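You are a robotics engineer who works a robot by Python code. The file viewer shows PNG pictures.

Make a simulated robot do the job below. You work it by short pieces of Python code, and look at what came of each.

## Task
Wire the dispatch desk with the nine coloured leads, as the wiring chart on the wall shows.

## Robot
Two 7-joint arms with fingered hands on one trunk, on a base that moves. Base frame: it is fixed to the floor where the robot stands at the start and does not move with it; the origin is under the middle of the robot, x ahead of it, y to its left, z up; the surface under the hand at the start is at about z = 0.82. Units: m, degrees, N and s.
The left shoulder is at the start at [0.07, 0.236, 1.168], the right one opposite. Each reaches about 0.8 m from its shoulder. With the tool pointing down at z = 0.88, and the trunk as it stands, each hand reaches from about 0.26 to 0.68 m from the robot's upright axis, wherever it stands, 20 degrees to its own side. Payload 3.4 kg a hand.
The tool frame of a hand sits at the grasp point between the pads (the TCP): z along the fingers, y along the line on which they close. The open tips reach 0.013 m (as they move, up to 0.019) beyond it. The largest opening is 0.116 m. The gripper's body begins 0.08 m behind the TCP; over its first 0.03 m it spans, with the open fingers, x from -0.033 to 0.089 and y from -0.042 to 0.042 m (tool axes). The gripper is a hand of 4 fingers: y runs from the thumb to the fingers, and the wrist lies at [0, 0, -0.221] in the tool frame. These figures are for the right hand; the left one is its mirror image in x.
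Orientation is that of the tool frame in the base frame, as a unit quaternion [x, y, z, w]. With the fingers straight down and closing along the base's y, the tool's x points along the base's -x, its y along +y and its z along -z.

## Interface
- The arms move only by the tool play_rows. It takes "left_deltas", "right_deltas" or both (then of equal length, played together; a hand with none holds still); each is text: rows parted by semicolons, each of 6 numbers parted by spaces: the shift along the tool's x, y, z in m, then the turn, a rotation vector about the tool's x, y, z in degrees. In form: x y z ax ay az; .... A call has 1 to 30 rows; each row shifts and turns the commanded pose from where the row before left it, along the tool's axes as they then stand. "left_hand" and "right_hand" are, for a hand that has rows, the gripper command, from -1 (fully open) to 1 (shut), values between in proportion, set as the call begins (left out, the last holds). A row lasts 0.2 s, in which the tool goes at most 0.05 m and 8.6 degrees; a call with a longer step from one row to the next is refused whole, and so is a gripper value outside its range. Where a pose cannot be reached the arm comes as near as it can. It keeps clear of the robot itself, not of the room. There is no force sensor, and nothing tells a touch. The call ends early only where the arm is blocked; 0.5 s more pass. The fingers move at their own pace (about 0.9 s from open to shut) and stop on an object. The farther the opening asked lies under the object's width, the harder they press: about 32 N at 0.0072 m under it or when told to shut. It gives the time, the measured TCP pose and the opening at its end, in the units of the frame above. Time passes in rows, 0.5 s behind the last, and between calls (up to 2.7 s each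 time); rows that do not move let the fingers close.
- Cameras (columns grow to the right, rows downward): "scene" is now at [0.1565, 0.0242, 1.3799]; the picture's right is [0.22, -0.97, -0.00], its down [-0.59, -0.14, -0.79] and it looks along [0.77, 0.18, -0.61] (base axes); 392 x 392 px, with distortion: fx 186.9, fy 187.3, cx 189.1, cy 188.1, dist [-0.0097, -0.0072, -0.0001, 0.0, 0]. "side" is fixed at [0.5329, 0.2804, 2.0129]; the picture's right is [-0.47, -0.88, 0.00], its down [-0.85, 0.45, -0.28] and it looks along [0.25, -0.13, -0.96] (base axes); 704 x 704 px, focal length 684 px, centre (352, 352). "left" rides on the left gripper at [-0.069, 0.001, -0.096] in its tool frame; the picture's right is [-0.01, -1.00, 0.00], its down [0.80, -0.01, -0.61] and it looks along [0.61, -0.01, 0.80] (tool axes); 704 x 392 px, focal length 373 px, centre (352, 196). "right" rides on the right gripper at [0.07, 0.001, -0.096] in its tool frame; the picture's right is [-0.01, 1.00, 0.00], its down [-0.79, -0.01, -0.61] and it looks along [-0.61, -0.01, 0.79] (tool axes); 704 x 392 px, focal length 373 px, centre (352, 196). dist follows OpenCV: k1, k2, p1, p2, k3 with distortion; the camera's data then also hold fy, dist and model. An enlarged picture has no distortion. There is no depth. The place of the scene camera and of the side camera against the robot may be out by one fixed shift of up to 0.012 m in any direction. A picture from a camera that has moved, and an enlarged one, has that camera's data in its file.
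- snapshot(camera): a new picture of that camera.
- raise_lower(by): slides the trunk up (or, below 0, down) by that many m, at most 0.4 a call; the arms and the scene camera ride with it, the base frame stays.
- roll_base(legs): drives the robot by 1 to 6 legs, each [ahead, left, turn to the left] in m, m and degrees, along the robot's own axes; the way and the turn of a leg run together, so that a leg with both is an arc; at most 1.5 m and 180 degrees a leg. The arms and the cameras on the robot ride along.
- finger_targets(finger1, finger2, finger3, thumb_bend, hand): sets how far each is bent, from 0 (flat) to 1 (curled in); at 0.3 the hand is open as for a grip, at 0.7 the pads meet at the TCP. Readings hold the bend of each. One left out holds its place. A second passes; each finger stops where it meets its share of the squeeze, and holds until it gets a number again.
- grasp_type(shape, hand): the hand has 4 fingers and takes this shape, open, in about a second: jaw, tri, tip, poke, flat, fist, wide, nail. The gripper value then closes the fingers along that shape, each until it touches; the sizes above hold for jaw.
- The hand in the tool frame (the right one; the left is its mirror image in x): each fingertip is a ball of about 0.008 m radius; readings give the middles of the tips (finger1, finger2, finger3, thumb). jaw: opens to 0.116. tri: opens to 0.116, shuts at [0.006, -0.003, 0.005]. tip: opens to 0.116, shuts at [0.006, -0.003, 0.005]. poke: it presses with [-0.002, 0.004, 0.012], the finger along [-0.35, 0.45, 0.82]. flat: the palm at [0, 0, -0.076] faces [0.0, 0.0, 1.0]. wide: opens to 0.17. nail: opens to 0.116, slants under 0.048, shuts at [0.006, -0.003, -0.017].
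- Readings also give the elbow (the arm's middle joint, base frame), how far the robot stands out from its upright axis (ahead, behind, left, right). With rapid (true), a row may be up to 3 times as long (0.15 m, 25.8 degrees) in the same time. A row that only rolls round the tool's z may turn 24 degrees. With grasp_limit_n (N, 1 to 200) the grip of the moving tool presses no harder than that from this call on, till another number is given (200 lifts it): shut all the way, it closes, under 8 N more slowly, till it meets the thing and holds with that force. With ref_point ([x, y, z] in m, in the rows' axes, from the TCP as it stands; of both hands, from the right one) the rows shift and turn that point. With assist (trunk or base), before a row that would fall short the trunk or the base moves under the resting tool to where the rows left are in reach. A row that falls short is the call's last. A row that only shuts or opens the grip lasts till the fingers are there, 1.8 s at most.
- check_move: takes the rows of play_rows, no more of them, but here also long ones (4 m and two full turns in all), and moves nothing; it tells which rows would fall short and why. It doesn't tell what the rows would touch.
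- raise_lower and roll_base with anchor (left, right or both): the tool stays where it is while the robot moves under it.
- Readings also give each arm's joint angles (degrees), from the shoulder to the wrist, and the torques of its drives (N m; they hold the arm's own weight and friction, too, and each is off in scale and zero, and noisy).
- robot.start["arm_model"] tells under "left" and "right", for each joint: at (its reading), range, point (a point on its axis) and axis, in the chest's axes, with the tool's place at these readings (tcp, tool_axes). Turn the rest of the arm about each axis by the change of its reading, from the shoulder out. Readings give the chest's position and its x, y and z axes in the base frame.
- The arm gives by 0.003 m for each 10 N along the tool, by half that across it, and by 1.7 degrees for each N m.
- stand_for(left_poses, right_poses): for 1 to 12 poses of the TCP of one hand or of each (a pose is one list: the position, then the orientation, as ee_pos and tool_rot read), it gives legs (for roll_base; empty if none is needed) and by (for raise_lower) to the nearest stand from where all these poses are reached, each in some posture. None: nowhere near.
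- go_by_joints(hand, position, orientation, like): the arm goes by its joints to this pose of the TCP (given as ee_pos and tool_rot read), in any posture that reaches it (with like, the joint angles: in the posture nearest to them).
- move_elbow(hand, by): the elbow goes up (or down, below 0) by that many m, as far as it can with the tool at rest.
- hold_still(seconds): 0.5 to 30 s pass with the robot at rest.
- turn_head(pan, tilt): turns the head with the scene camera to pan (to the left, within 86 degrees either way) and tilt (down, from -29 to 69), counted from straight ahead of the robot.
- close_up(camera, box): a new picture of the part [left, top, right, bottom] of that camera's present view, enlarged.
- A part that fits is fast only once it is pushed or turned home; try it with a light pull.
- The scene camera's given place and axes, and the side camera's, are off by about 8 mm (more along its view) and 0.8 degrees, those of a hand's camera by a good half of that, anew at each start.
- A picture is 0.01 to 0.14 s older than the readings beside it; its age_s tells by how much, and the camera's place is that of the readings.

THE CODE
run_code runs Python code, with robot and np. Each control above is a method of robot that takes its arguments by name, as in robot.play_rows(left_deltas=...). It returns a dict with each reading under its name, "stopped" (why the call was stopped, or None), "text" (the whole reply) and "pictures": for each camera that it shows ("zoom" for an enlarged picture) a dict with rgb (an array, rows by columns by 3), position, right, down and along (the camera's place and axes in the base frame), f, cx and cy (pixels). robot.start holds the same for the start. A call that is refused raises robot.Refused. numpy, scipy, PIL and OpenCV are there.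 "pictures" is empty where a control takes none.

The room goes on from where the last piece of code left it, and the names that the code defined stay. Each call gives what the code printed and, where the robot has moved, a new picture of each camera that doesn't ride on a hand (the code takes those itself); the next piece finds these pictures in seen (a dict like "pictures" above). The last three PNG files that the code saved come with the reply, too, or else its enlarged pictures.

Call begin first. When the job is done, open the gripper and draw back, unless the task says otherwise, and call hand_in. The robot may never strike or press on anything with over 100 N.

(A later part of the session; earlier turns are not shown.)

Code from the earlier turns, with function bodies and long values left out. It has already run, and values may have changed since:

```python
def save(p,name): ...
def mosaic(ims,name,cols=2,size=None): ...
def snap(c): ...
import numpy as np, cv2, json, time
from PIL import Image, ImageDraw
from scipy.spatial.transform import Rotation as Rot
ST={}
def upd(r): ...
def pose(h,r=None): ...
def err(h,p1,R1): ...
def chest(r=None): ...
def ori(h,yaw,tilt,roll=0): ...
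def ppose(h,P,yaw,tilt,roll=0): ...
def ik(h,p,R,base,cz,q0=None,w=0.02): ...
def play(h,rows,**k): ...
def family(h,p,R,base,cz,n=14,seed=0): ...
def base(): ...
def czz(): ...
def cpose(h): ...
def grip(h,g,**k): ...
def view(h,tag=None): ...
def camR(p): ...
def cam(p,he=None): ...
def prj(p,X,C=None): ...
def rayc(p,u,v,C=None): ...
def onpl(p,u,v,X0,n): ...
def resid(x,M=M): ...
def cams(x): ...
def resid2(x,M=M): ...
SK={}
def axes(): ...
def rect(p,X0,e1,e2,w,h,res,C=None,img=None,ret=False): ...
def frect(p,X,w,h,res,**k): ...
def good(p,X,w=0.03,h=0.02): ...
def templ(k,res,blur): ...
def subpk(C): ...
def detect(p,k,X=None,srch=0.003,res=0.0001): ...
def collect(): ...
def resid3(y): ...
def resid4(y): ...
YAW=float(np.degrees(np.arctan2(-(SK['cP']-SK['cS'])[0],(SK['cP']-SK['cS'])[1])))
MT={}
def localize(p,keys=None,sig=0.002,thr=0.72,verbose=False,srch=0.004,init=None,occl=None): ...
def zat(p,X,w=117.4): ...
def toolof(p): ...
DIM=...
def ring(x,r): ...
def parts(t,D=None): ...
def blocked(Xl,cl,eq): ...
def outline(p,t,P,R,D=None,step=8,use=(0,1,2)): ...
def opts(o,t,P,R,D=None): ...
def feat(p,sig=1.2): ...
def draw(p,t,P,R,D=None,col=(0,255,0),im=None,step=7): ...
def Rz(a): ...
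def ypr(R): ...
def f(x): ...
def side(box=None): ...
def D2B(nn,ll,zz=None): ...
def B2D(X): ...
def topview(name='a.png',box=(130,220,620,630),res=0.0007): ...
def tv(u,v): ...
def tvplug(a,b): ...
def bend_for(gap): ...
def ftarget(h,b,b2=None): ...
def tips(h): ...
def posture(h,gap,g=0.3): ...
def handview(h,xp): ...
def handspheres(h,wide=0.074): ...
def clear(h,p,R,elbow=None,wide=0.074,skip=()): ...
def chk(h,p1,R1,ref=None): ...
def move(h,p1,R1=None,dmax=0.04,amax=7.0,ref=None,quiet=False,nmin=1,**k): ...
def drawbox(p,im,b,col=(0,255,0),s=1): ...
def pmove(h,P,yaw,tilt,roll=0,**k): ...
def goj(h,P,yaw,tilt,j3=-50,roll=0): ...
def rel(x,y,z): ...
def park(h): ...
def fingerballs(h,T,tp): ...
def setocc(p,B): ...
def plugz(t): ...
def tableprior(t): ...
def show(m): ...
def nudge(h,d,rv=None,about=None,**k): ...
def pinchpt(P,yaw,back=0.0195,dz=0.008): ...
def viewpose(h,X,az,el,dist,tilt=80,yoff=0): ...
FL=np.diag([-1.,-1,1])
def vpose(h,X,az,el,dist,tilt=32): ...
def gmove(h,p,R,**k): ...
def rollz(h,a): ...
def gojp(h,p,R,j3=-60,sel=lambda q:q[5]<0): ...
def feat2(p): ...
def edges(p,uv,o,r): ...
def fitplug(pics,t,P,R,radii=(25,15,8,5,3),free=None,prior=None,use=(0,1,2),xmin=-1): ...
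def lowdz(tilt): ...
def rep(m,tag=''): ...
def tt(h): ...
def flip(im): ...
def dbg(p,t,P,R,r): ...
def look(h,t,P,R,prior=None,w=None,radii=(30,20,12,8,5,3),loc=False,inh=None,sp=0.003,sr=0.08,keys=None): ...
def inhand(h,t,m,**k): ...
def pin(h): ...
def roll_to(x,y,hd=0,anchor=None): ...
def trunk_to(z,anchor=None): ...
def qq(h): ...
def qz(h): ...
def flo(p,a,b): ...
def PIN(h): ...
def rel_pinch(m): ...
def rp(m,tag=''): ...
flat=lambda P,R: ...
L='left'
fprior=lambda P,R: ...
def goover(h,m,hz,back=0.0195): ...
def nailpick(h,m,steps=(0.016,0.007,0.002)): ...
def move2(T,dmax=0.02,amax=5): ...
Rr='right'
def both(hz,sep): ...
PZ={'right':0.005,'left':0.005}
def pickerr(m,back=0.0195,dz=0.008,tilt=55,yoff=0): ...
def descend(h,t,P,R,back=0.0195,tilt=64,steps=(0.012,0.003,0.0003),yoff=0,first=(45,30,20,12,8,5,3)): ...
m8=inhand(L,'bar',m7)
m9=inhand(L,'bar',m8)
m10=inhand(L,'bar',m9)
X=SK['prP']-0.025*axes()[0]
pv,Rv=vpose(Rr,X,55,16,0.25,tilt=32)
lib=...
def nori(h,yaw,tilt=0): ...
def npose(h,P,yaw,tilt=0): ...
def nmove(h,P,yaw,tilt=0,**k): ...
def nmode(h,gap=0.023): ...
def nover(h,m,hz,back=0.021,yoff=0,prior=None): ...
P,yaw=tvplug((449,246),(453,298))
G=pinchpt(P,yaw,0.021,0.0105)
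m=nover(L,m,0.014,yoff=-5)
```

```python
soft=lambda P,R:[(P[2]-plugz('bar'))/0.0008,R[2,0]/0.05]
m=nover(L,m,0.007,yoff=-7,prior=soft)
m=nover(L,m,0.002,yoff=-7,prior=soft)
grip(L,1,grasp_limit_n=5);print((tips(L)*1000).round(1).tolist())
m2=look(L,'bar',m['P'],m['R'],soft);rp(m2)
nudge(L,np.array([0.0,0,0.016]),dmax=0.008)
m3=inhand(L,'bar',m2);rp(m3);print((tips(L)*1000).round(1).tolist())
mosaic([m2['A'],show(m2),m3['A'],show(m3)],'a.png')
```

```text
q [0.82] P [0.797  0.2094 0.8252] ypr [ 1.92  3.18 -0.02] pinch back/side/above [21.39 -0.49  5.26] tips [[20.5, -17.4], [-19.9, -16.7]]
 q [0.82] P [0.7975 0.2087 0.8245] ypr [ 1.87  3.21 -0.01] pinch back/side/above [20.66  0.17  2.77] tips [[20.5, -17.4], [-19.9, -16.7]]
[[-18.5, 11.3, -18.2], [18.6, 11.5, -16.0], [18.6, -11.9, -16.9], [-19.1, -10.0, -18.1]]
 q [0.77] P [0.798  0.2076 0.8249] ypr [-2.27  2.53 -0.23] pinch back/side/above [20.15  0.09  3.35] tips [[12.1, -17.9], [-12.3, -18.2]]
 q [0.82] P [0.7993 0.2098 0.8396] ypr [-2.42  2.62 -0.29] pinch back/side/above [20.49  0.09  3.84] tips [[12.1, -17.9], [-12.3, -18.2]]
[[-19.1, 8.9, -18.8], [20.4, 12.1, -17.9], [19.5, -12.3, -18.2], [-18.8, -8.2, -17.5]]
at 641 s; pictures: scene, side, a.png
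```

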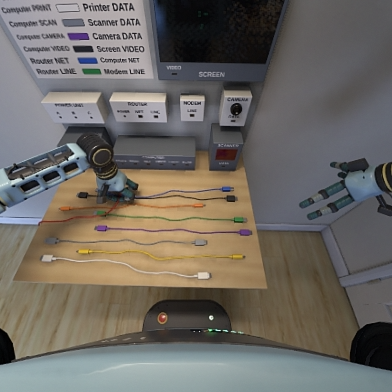

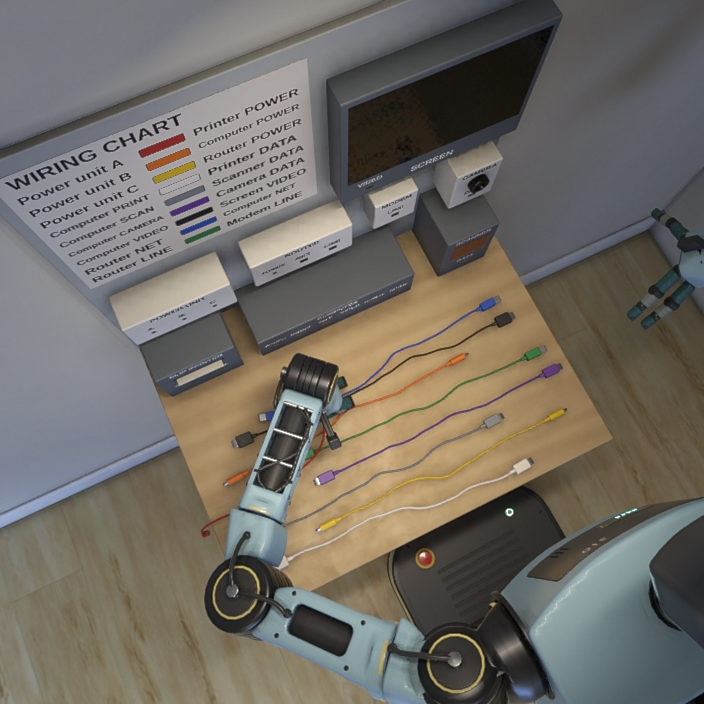

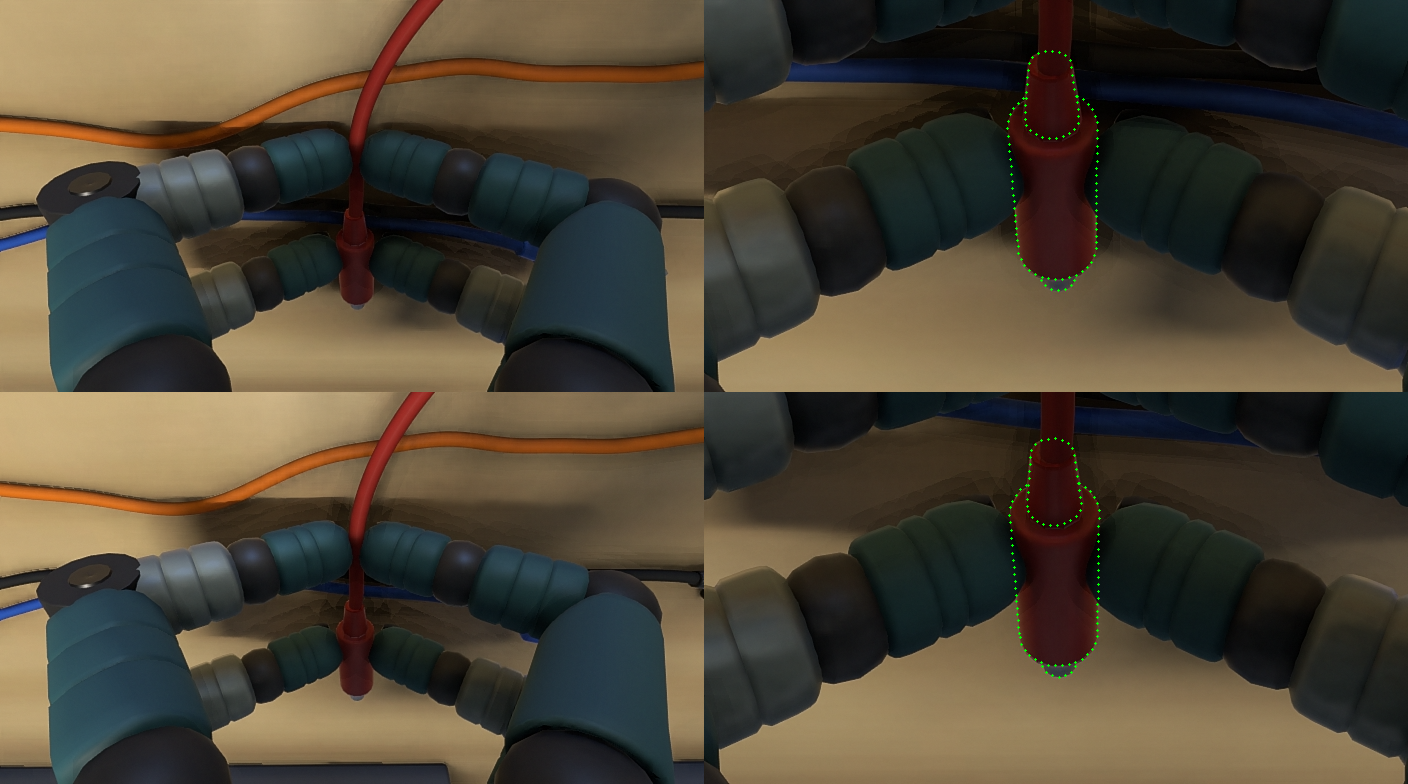

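```python
nmove(L,D2B(0.76,0.20,0.875),-25,dmax=0.012,amax=5)
nmove(L,D2B(0.69,0.10,0.88),-65,dmax=0.012,amax=5)
roll_to(0.22,-0.10,anchor='left')
nmove(L,D2B(0.665,0.02,0.875),-80,dmax=0.01,amax=5)
m4=inhand(L,'bar',m3);rp(m4);print((tips(L)*1000).round(1).tolist())
topview();mosaic([m4['A'],show(m4)],'b.png')
```

```text
left err mm [ 2.6  1.6 -2.3] deg [-0.1  0.  -0.2] q [64, 45, -77, 99, 70, -87, -61] elbow [0.54 0.4  1.11]
left err mm [0.6 0.  0.6] deg [ 0.1  0.1 -0.3] q [65, 36, -83, 109, 68, -89, -82] elbow [0.57 0.37 1.1 ]
base (0.2223, -0.0987, -0.7) None
left err mm [ 0.6 -0.6 -1.5] deg [-0.1 -0.2 -0.4] q [67, 37, -83, 103, 71, -87, -104] elbow [0.51 0.27 1.1 ]
 q [0.89] P [ 0.6694 -0.0289  0.8713] ypr [-77.85   3.35  -0.37] pinch back/side/above [20.93  0.12  4.1 ] tips [[12.1, -17.9], [-12.3, -18.2]]
[[-19.1, 8.9, -18.8], [20.4, 12.1, -17.9], [19.5, -12.3, -18.2], [-19.0, -7.3, -16.8]]
at 652 s; pictures: scene, side, a.png, b.png
```

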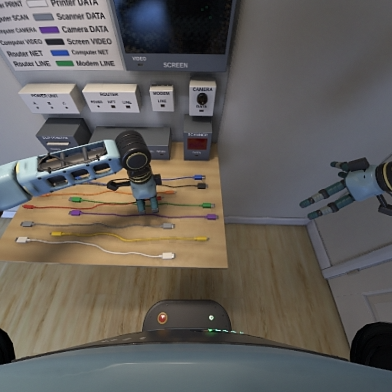

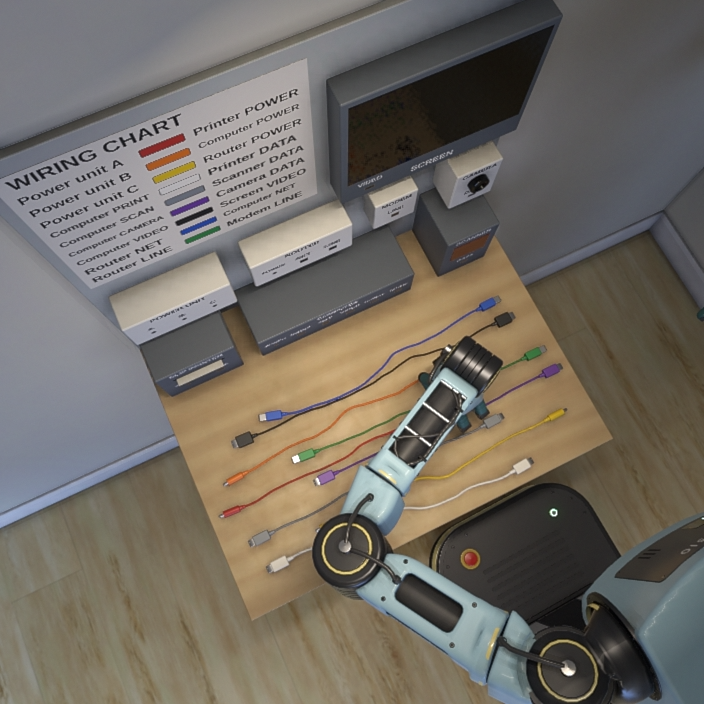

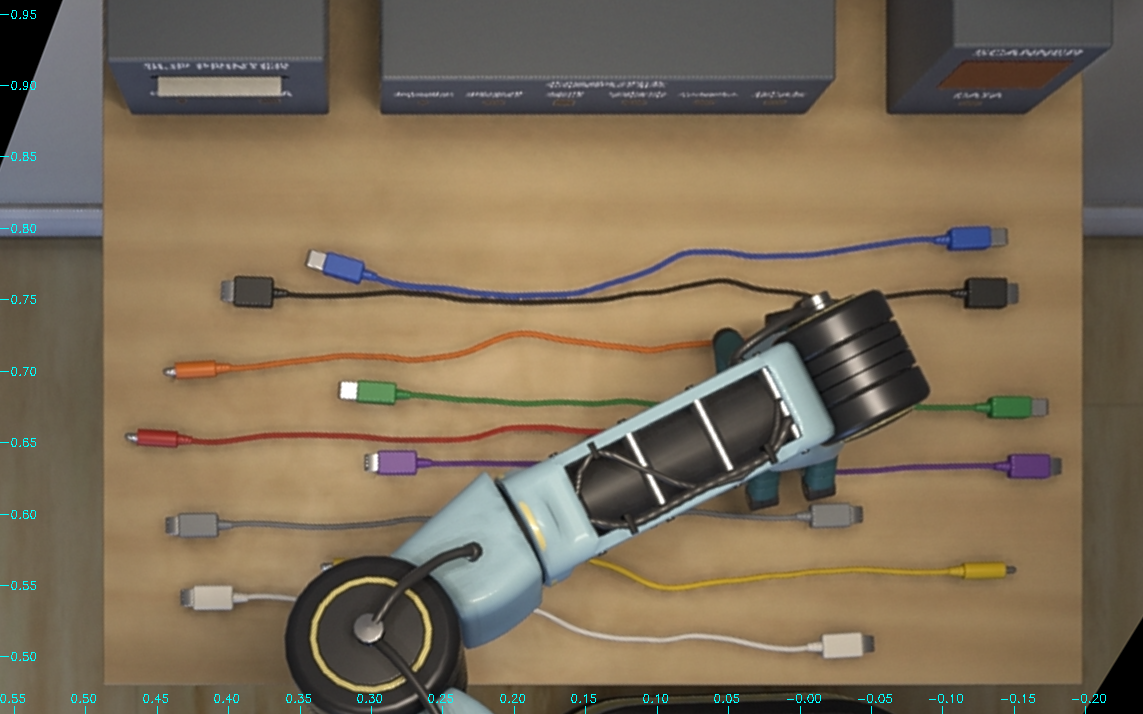

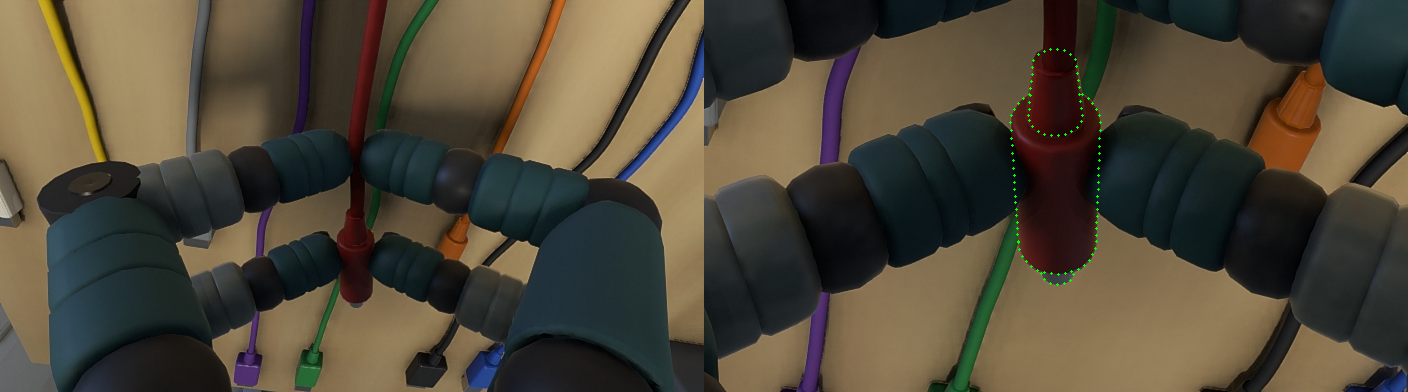

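```python
nmove(L,D2B(0.665,-0.01,0.875),-80,dmax=0.01,amax=5)
nmove(L,D2B(0.72,0.03,0.95),-50,dmax=0.015,amax=5)
trunk_to(1.24)
roll_to(0.30,0.0)
nmove(L,D2B(0.81,0.26,0.99),-15,dmax=0.015,amax=5)
roll_to(0.31,0.15)
print(B2D(pin(L)))
nmove(L,D2B(0.82,0.43,0.93),YAW-2,dmax=0.012,amax=5)
nmove(L,D2B(0.825,0.43,0.862),YAW-2,dmax=0.01,amax=5)
m5=inhand(L,'bar',m4,loc=True);rp(m5);print((tips(L)*1000).round(1).tolist())
topview();mosaic([m5['A'],show(m5)],'b.png')
X=SK['prP']-0.025*axes()[0]
pv,Rv=vpose(Rr,X,62,14,0.27,tilt=34);print(pv,clear(Rr,pv,Rv,wide=0.11))
for q,m_,el in family(Rr,pv,Rv,base(),czz(),n=8): 
    if q[5]<0: print('   ',q.round(0),round(m_),el.round(2))
print(qq(Rr),pose(Rr)[0])
```

```text
left err mm [-0.2 -0.2 -1. ] deg [-0.1 -0.3 -0.3] q [67, 32, -83, 100, 70, -88, -101] elbow [0.52 0.25 1.1 ]
left err mm [-0.8  1.  -2.2] deg [-0.1 -0.2 -0.1] q [73, 33, -75, 95, 76, -96, -80] elbow [0.53 0.26 1.13]
base (0.2996, 0.0024, -0.7) None
left err mm [1.9 0.5 0.1] deg [ 0.2 -0.1  0.2] q [69, 49, -71, 95, 77, -94, -61] elbow [0.56 0.42 1.18]
base (0.3079, 0.1485, -0.8) None
[0.8143 0.4104 0.9891]
left err mm [0.8 2.6 0.7] deg [-0.3  0.   0. ] q [64, 49, -73, 91, 73, -87, -54] elbow [0.57 0.57 1.16]
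left err mm [ 1.3  1.8 -1.5] deg [-0.2  0.1  0.1] q [58, 45, -75, 83, 69, -79, -57] elbow [0.57 0.55 1.13]
loc dc [-0.22  1.24 -0.41] dr [0.   0.   0.01] [('prP', 0.78, 0.0)]
 q [0.87] P [0.8668 0.3893 0.8554] ypr [-2.92  2.77 -0.05] pinch back/side/above [22.34  0.11  5.59] tips [[12.1, -17.9], [-12.3, -18.2]]
[[-19.1, 8.9, -18.8], [20.4, 12.1, -17.9], [19.5, -12.3, -18.2], [-19.0, -7.9, -18.0]]
[0.8017 0.2571 0.8787] [(16.3, 'computer', 5), (53.5, 'table', 4), (62.1, 'printer', 0)]
    [  95.    1. -130.   82.   82.  -19.  -60.] 17 [ 0.65 -0.08  1.25]
    [  81.   10. -111.   82.   70.  -34.  -68.] 33 [ 0.64 -0.11  1.19]
    [ 66.  13. -93.  82.  60. -46. -77.] 36 [ 0.62 -0.12  1.13]
    [ 51.  11. -74.  82.  50. -57. -87.] 34 [ 0.59 -0.12  1.08]
    [ 37.   4. -56.  82.  37. -67. -98.] 27 [ 0.55 -0.09  1.03]
    [  24.   -8.  -37.   82.   22.  -75. -113.] 15 [ 0.51 -0.04  1.  ]
[43, 105, -57, 121, 110, -44, -124] [ 0.7229 -0.2144  1.007 ]
at 670 s; pictures: scene, side, a.png, b.png
```

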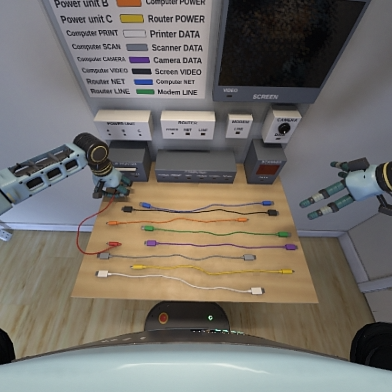

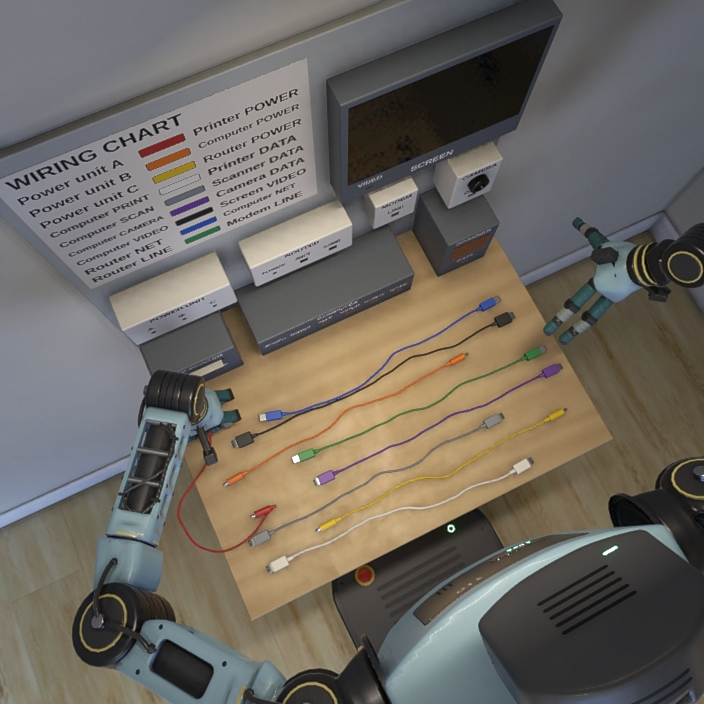

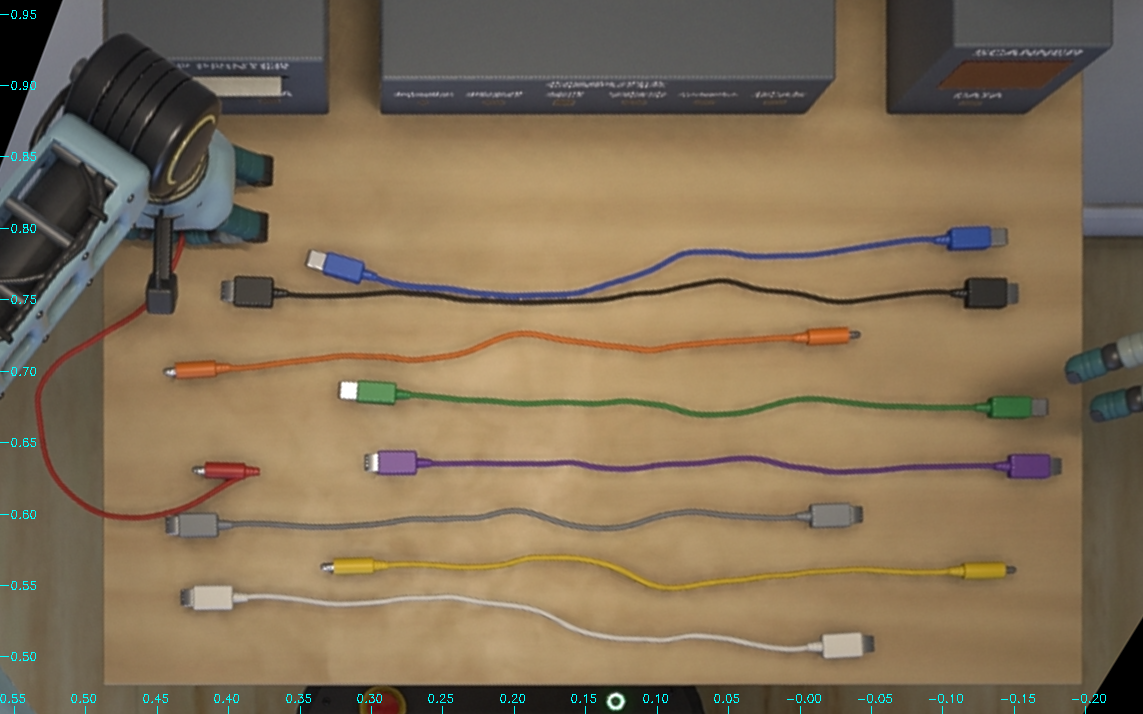

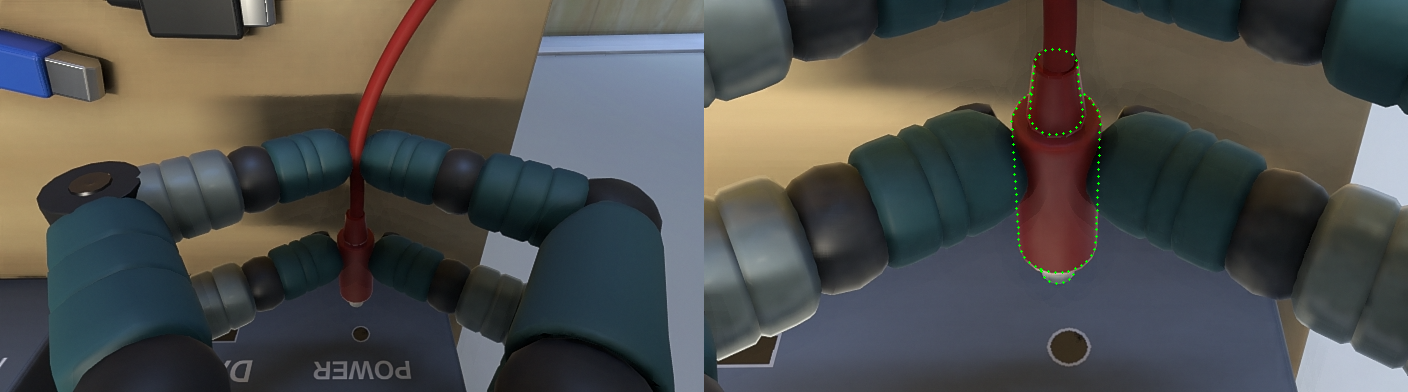

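```python
upd(robot.grasp_type(shape='jaw',hand=Rr));grip(Rr,-0.5)
pv,Rv=vpose(Rr,X,66,10,0.28,tilt=36);print(pv,clear(Rr,pv,Rv,wide=0.072))
gojp(Rr,pv+[-0.10,-0.20,0.16],Rv,j3=-70)
gmove(Rr,pv+[-0.02,-0.04,0.07],Rv);gmove(Rr,pv,Rv,dmax=0.02)
V=view(Rr);localize(V,verbose=True)
Zv=zat(V,X+0.008*axes()[0],w=150)
mosaic([flip(V['rgb']),flip(draw(Zv,'bar',m5['P'],m5['R']))],'a.png',cols=1)
```

```text
[0.8062 0.2411 0.8659] [(32.3, 'computer', 5), (39.8, 'table', 4), (65.2, 'printer', 0)]
right goj None [64, 68, -70, 134, 82, -57, -93] [-0.6 -0.9 -0.5] [ 0.49 -0.33  1.2 ]
right err mm [ 0.3 -0.8 -0.6] deg [-0.  -0.  -0.2] q [61, 28, -79, 101, 62, -56, -86] elbow [ 0.6  -0.19  1.12]
right err mm [ 1.8 -0.6  0. ] deg [ 0.  -0.1 -0.2] q [57, 16, -83, 83, 59, -48, -91] elbow [ 0.6  -0.14  1.09]
loc dc [ 0.73 -0.8  -1.09] dr [-0.01  0.01 -0.01] [('prD', 0.81, 0.0)]
at 677 s; pictures: scene, side, a.png
```

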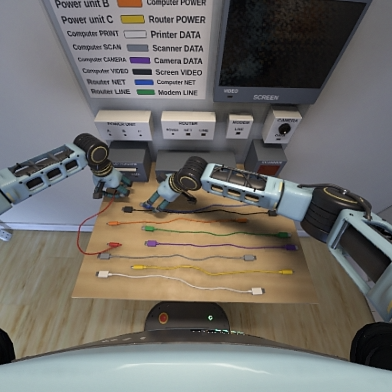

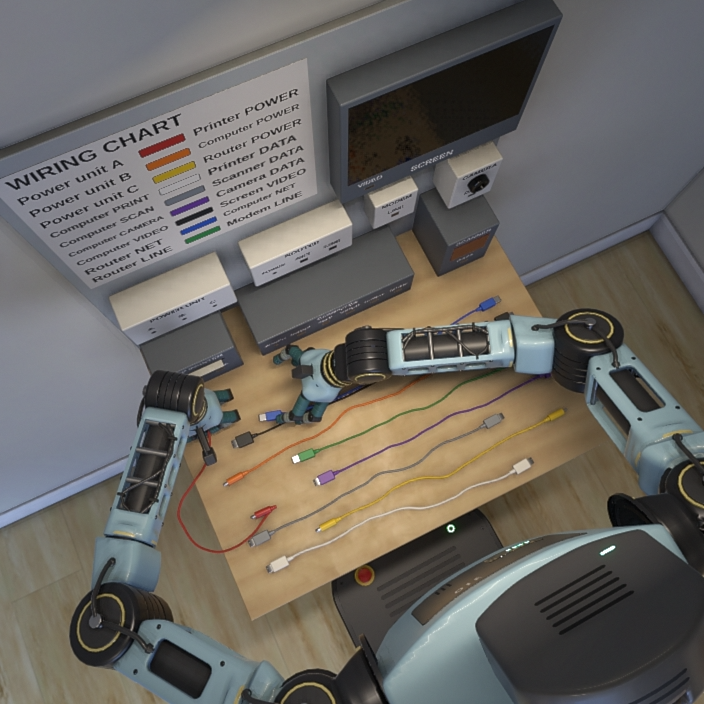

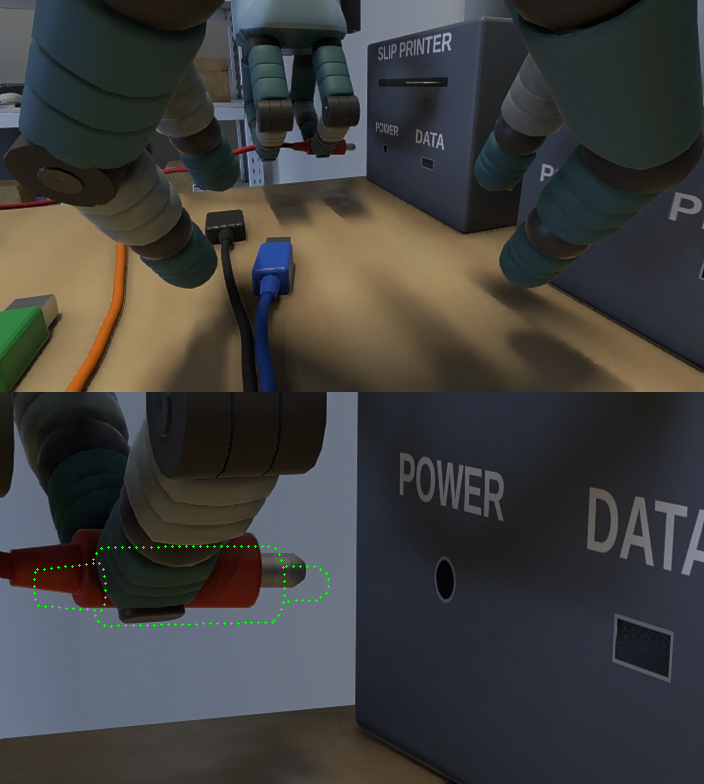

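```python
lib=r'''
def other(h): return 'left' if h=='right' else 'right'
def shot(h,X,k,w,keep=None):
    """enlarged picture round X, localised on socket k"""
    p=snap(h);p['hand']=h;p['pose']=pose(h);p['tips']=ST[h+'_fingertips']
    if keep is not None: p['dc']=keep
    Z=zat(p,X,w=w);c=cam(Z)[0];ok=False
    if k is not None:
        r=detect(Z,k,srch=0.006)
        if r and r[1]>0.55:
            o,d=rayc(Z,*r[0]);e=(SK[k]-o)-d*((SK[k]-o)@d);Z['dc']=Z.get('dc',np.zeros(3))+e
            r=detect(Z,k,srch=0.001)
            if r and r[1]>0.55:
                o,d=rayc(Z,*r[0]);e=(SK[k]-o)-d*((SK[k]-o)@d);Z['dc']=Z['dc']+e;ok=round(float(r[1]),2)
    if 'dc' in Z: p['dc']=Z['dc']
    Z['ok']=ok
    return p,Z
def stereo(h,t,k,m,radii=(40,30,20,12,8,5,3),sock=True,still=True,sp=0.003,sr=0.06):
    v=other(h)
    if still: play(h,[[0]*6])
    p,R=pose(h);P=p+R@m['Pt'];Rp=R@m['Rt'];X=(P-0.025*Rp[:,0]+SK[k])/2
    span=max(0.055,np.linalg.norm(P-0.03*Rp[:,0]-SK[k])+0.015)
    dA=np.linalg.norm(X-p-R@MT[h][0]);dV=np.linalg.norm(X-pose(v)[0]-pose(v)[1]@MT[v][0])
    A,Z=shot(h,X,k if sock else None,max(117.4,span*373/dA*704/392*0.85))
    V,Zv=shot(v,X,k if sock else None,max(117.4,span*373/dV*1.2),keep=m.get('vdc'))
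    if not Zv['ok'] and m.get('vcam') is not None:
        for key,val in m['vcam'].items(): Zv[key]=val
    T=toolof(Z);P0=T[0]+T[1]@m['Pt'];R0=T[1]@m['Rt'];B=fingerballs(h,T,A['tips']);setocc(Z,B);setocc(Zv,B)
    def prior(P,Rr):
        rv=Rot.from_matrix(R0.T@Rr).as_rotvec()
        return np.r_[(P-P0)/sp,rv[0]/(0.003 if t=='bar' else sr),rv[1:]/sr]
    P,R,D,q=fitplug([Z,Zv],t,P0,R0,radii=radii,prior=prior)
    o=dict(P=P,R=R,q=q,T=T,Z=Z,Zv=Zv,A=A,V=V,t=t,h=h,k=k,Pt=T[1].T@(P-T[0]),Rt=T[1].T@R,vcam={key:Zv[key] for key in('position','right','down','along','dc') if key in Zv})
    n,l,z=axes();tip=P+R[:,0]*DIM[t][4]/1000;d=tip-SK[k];o['tip']=np.array([d@n,d@l,d[2]])*1000
    o['ang']=Rot.from_matrix(Rz(YAW).T@R).as_euler('ZYX',degrees=True)
    print('q',q,'sock',Z['ok'],Zv['ok'],'tip n/l/z',o['tip'].round(2),'yaw/pitch/roll',o['ang'].round(1),'pinch',rel_pinch(o))
    return o
def show2(m):
    ims=[]
    for key in('Z','Zv'):
        im=draw(m[key],m['t'],m['P'],m['R']);u,v=prj(m[key],SK[m['k']]);cv2.drawMarker(im,(int(round(u)),int(round(v))),(255,255,0),cv2.MARKER_CROSS,10,1)
        ims.append(flip(im) if m[key]['down'][2]>0 else im)
    return ims
def align(m,gap,gain=1.0,rot=True,dz=0.0):
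    """move so that the tip stands gap mm before the socket, square to it"""
    n,l,z=axes();tip=m['P']+m['R'][:,0]*DIM[m['t']][4]/1000
    d=(-gap-m['tip'][0])*n/1000-gain*(m['tip'][1]*l+(m['tip'][2]-dz)*z)/1000
    rv=np.cross(m['R'][:,0],n) if m['t']=='bar' else Rot.from_matrix(Rz(YAW)@m['R'].T).as_rotvec()
    p,R=cpose(m['h']);about=p+R@(m['Pt']+m['Rt'][:,0]*DIM[m['t']][4]/1000)
    nudge(m['h'],d,rv if rot else None,about=about,dmax=0.005,amax=2)
'''
open('lib26.py','w').write(lib); exec(lib)
s=stereo(L,'bar','prP',m5,radii=(60,45,30,20,12,8,5,3));ims=show2(s)
s=stereo(L,'bar','prP',s);ims+=show2(s)
mosaic(ims,'a.png')
```

```text
q [0.69, 0.84] sock 0.76 0.66 tip n/l/z [-25.53  -1.67   3.13] yaw/pitch/roll [ 0.   4.1 -0.1] pinch [18.5   0.07  2.61]
q [0.68, 0.87] sock 0.77 0.66 tip n/l/z [-25.48  -1.78   3.21] yaw/pitch/roll [ 0.1  4.1 -0.1] pinch [18.49  0.08  2.63]
at 679 s; pictures: scene, side, a.png
```

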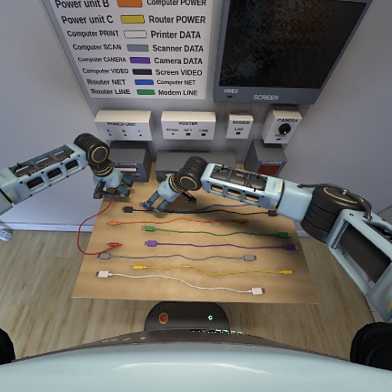

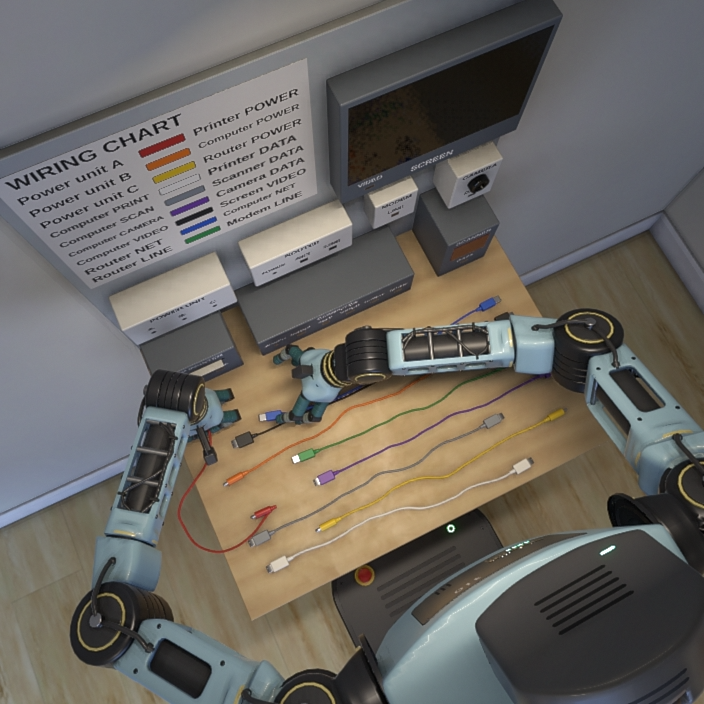

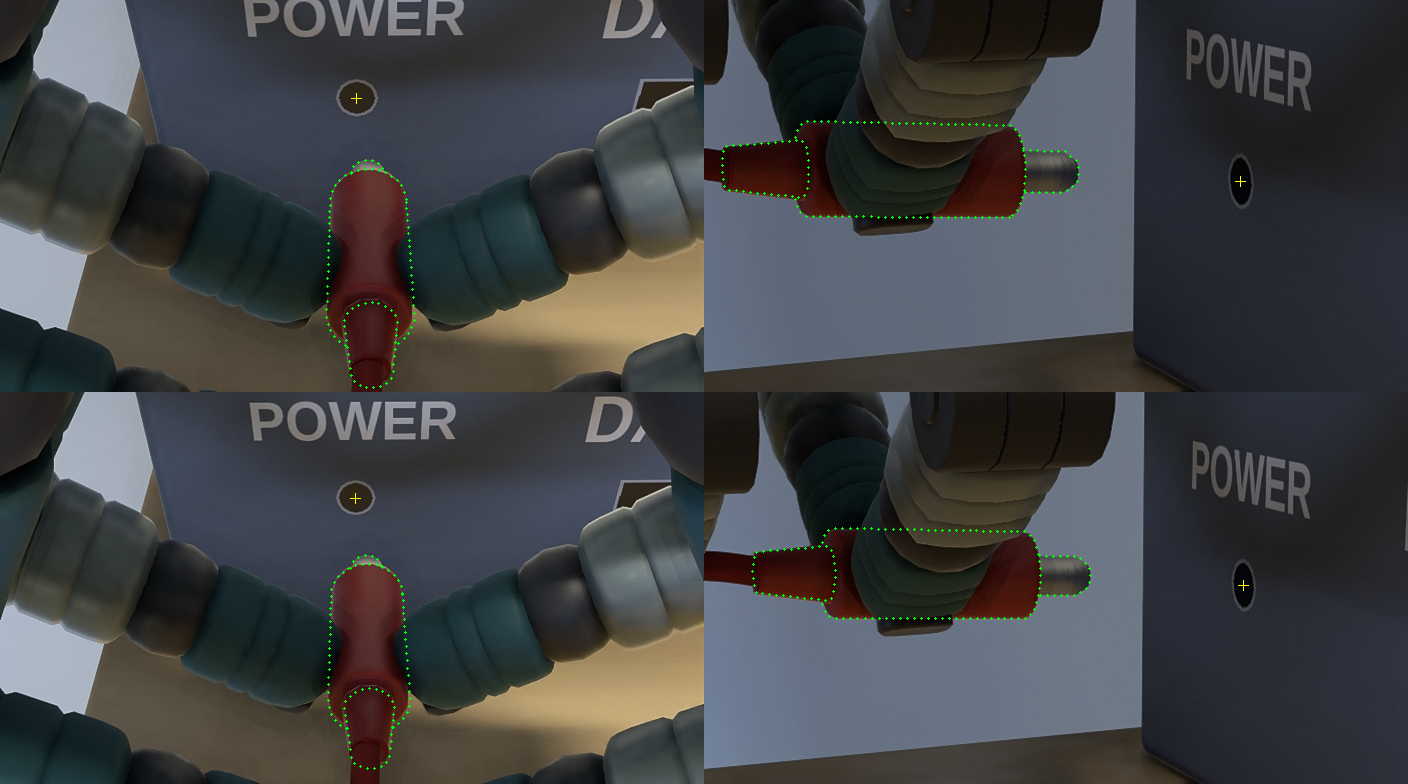

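```python
import inspect
import re
src={}
for i in range(1,27):
    txt=open(f'lib{i}.py').read()
    for mm in re.finditer(r'^def (\w+)\(.*?(?=^\S|\Z)',txt,flags=re.S|re.M):
        pass
    parts=re.split(r'(?m)^(?=def |[A-Za-z_]+ ?=)',txt)
    for p_ in parts:
        m_=re.match(r'def (\w+)',p_)
        if m_: src[m_.group(1)]=p_
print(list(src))
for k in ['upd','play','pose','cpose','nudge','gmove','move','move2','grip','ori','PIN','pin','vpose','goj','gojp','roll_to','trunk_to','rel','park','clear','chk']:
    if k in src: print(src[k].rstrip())
```

```text
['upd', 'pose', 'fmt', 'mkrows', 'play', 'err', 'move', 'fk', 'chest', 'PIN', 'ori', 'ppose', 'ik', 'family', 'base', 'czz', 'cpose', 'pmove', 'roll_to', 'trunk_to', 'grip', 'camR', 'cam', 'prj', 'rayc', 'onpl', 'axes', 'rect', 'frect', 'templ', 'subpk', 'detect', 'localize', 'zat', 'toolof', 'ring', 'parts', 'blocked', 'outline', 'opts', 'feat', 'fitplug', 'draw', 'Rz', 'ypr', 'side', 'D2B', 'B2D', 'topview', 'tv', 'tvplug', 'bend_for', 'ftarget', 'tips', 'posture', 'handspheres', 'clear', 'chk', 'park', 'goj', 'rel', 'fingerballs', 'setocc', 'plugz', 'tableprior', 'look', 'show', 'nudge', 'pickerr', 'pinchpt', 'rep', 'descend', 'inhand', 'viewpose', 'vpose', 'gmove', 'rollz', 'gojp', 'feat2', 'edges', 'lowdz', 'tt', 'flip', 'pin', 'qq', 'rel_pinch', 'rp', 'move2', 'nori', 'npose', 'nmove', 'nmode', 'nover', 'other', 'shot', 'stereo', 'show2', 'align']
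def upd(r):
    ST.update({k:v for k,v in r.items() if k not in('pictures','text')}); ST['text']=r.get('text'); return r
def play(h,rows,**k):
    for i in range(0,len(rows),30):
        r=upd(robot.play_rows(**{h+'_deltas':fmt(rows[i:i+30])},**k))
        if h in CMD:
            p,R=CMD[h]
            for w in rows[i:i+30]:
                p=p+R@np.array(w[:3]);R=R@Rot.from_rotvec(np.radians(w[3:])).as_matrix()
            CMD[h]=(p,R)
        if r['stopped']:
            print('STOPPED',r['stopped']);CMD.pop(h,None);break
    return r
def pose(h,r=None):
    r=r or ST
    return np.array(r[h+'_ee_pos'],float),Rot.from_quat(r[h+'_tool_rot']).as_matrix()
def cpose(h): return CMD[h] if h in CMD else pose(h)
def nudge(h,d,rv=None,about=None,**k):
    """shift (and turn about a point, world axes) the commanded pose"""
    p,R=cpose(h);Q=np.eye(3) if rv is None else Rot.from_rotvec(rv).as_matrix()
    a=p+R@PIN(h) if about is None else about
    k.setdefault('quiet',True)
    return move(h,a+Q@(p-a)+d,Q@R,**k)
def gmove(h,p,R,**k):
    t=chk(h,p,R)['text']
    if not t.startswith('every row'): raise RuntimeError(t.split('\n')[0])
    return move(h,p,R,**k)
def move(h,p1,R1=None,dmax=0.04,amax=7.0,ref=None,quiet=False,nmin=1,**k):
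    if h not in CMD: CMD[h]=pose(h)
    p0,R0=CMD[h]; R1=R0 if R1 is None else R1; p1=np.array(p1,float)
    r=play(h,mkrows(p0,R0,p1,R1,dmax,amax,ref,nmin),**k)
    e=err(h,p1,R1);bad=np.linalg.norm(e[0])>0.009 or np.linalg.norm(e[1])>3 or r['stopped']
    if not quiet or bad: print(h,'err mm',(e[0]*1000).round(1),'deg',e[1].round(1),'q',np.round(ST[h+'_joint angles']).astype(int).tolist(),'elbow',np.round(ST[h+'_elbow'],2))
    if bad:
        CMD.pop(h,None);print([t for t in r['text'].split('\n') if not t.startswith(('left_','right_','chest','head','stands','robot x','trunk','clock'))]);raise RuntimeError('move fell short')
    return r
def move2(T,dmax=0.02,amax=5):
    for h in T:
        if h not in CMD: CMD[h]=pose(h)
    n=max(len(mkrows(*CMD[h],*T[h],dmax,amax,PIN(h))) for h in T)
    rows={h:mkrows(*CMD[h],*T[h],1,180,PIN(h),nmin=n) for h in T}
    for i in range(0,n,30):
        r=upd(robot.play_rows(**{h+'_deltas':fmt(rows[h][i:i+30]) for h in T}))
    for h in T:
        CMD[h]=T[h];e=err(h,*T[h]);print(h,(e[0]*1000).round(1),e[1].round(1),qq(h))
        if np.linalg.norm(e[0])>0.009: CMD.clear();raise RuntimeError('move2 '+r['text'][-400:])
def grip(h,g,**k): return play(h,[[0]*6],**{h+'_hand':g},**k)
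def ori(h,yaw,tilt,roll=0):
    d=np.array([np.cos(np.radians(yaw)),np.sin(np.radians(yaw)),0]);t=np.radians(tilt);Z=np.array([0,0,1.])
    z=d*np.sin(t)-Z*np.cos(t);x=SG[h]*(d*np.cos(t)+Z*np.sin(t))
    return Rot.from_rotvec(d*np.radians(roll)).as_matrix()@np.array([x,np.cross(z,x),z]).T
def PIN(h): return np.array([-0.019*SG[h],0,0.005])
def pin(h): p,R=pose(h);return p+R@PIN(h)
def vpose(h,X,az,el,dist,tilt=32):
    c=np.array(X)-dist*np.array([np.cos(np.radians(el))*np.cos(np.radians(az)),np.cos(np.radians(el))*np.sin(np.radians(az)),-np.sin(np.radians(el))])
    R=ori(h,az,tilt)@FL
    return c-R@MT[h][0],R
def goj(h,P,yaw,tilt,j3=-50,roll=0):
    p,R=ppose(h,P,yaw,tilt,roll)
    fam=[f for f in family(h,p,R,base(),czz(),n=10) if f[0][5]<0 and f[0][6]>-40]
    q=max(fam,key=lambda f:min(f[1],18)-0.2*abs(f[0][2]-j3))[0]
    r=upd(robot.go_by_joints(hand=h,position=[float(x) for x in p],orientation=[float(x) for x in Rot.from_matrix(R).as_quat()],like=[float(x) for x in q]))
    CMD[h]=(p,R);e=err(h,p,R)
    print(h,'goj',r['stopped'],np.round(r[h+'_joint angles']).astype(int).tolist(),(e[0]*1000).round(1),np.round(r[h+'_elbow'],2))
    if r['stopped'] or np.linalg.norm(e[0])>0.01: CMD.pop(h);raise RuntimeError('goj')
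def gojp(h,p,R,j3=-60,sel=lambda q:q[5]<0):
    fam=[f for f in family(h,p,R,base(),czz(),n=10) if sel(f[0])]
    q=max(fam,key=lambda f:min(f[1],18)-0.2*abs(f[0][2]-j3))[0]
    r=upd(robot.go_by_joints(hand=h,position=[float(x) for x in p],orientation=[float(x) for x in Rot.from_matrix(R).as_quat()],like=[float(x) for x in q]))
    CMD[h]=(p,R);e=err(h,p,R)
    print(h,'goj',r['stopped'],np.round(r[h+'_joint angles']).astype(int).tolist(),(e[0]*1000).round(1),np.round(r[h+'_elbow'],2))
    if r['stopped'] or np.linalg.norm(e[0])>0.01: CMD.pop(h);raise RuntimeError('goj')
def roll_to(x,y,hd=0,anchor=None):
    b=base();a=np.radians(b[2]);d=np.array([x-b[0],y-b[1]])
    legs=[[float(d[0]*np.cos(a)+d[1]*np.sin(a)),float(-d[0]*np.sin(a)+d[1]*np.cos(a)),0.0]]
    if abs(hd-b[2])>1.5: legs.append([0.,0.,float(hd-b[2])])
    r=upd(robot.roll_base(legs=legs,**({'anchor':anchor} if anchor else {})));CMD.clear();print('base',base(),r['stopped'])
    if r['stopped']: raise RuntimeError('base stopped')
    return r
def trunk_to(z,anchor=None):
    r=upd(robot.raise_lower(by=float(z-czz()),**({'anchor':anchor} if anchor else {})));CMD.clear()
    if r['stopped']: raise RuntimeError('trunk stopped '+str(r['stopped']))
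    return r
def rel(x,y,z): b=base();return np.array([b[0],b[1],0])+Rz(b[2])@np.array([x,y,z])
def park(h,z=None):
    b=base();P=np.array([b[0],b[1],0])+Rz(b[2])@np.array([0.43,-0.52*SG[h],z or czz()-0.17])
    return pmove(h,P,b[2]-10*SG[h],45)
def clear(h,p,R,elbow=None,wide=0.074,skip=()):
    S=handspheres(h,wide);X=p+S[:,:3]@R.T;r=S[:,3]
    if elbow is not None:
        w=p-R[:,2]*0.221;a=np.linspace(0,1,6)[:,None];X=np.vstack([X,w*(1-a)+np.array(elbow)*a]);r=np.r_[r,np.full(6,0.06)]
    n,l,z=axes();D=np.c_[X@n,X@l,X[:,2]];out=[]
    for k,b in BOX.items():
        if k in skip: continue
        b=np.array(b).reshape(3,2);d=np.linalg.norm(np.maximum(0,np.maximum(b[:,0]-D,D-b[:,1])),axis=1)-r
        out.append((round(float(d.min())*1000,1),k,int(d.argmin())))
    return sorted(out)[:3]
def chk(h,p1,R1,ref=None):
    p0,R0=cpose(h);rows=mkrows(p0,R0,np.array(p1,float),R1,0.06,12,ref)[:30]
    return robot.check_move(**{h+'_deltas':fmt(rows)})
at 679 s; pictures: none, as the robot has not moved
```

```python
s=stereo(L,'bar','prP',s)
align(s,10)
s=stereo(L,'bar','prP',s)
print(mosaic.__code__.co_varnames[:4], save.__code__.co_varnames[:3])
ims=show2(s)
Image.fromarray(np.vstack([cv2.resize(i,(704,392)) for i in ims])).save('a.png')
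Image.fromarray(np.vstack([s['A']['rgb'],flip(s['V']['rgb'])])).save('b.png')
```

```text
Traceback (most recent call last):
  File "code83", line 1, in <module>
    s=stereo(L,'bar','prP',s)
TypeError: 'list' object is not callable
at 679 s; pictures: scene, side, 916_zoom.png, 918_zoom.png
```

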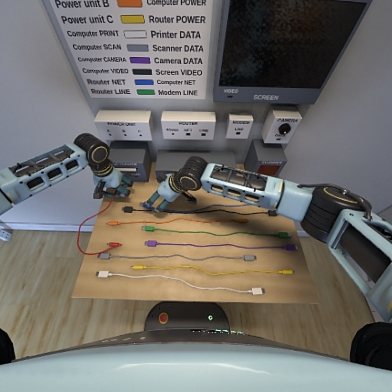

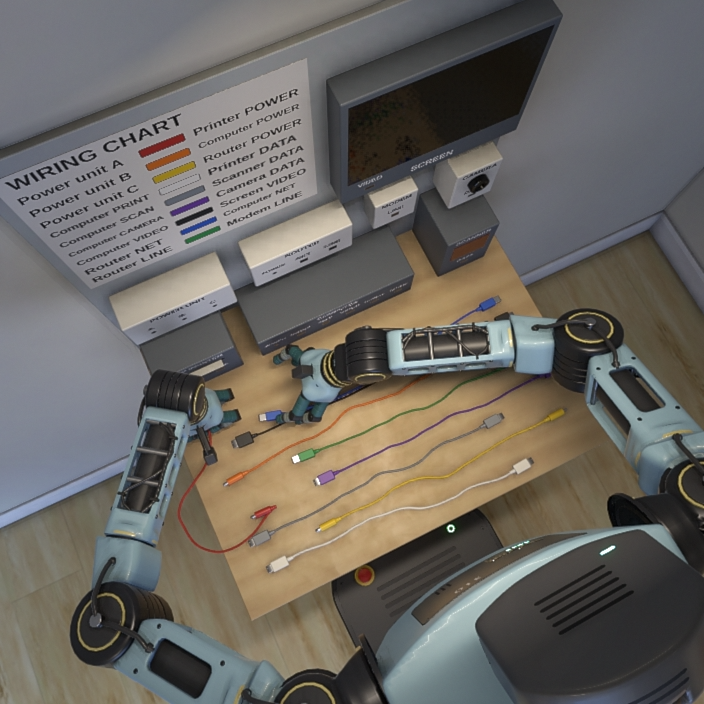

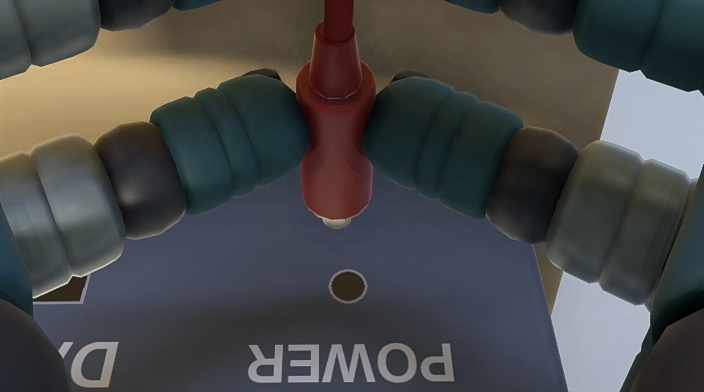

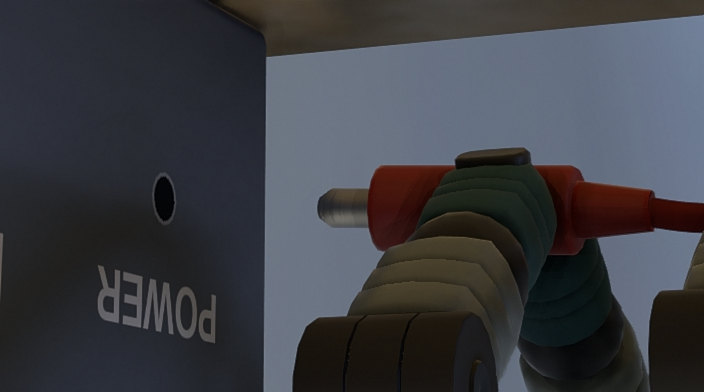

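```python
SRC=src
exec(SRC['parts'])
for k_ in SRC:
    if not callable(globals().get(k_)): print('broken',k_); exec(SRC[k_])
def pics2(s,a='a.png',b='b.png'):
    ims=show2(s)
    Image.fromarray(np.vstack([cv2.resize(i,(704,392)) for i in ims])).save(a)
    if b: Image.fromarray(np.vstack([flip(x['rgb']) if x['down'][2]>0 else x['rgb'] for x in (s['A'],s['V'])])).save(b)
s=stereo(L,'bar','prP',s)
align(s,10)
s=stereo(L,'bar','prP',s)
pics2(s)
```

```text
q [0.67, 0.88] sock 0.77 0.67 tip n/l/z [-25.5   -1.72   3.19] yaw/pitch/roll [ 0.   4.1 -0.1] pinch [18.49  0.08  2.63]
q [0.85, 0.82] sock 0.76 0.71 tip n/l/z [-9.7  -0.94 -0.42] yaw/pitch/roll [-0.4 -0.2 -0.2] pinch [20.85  0.12  3.9 ]
at 681 s; pictures: scene, side, a.png, b.png
```

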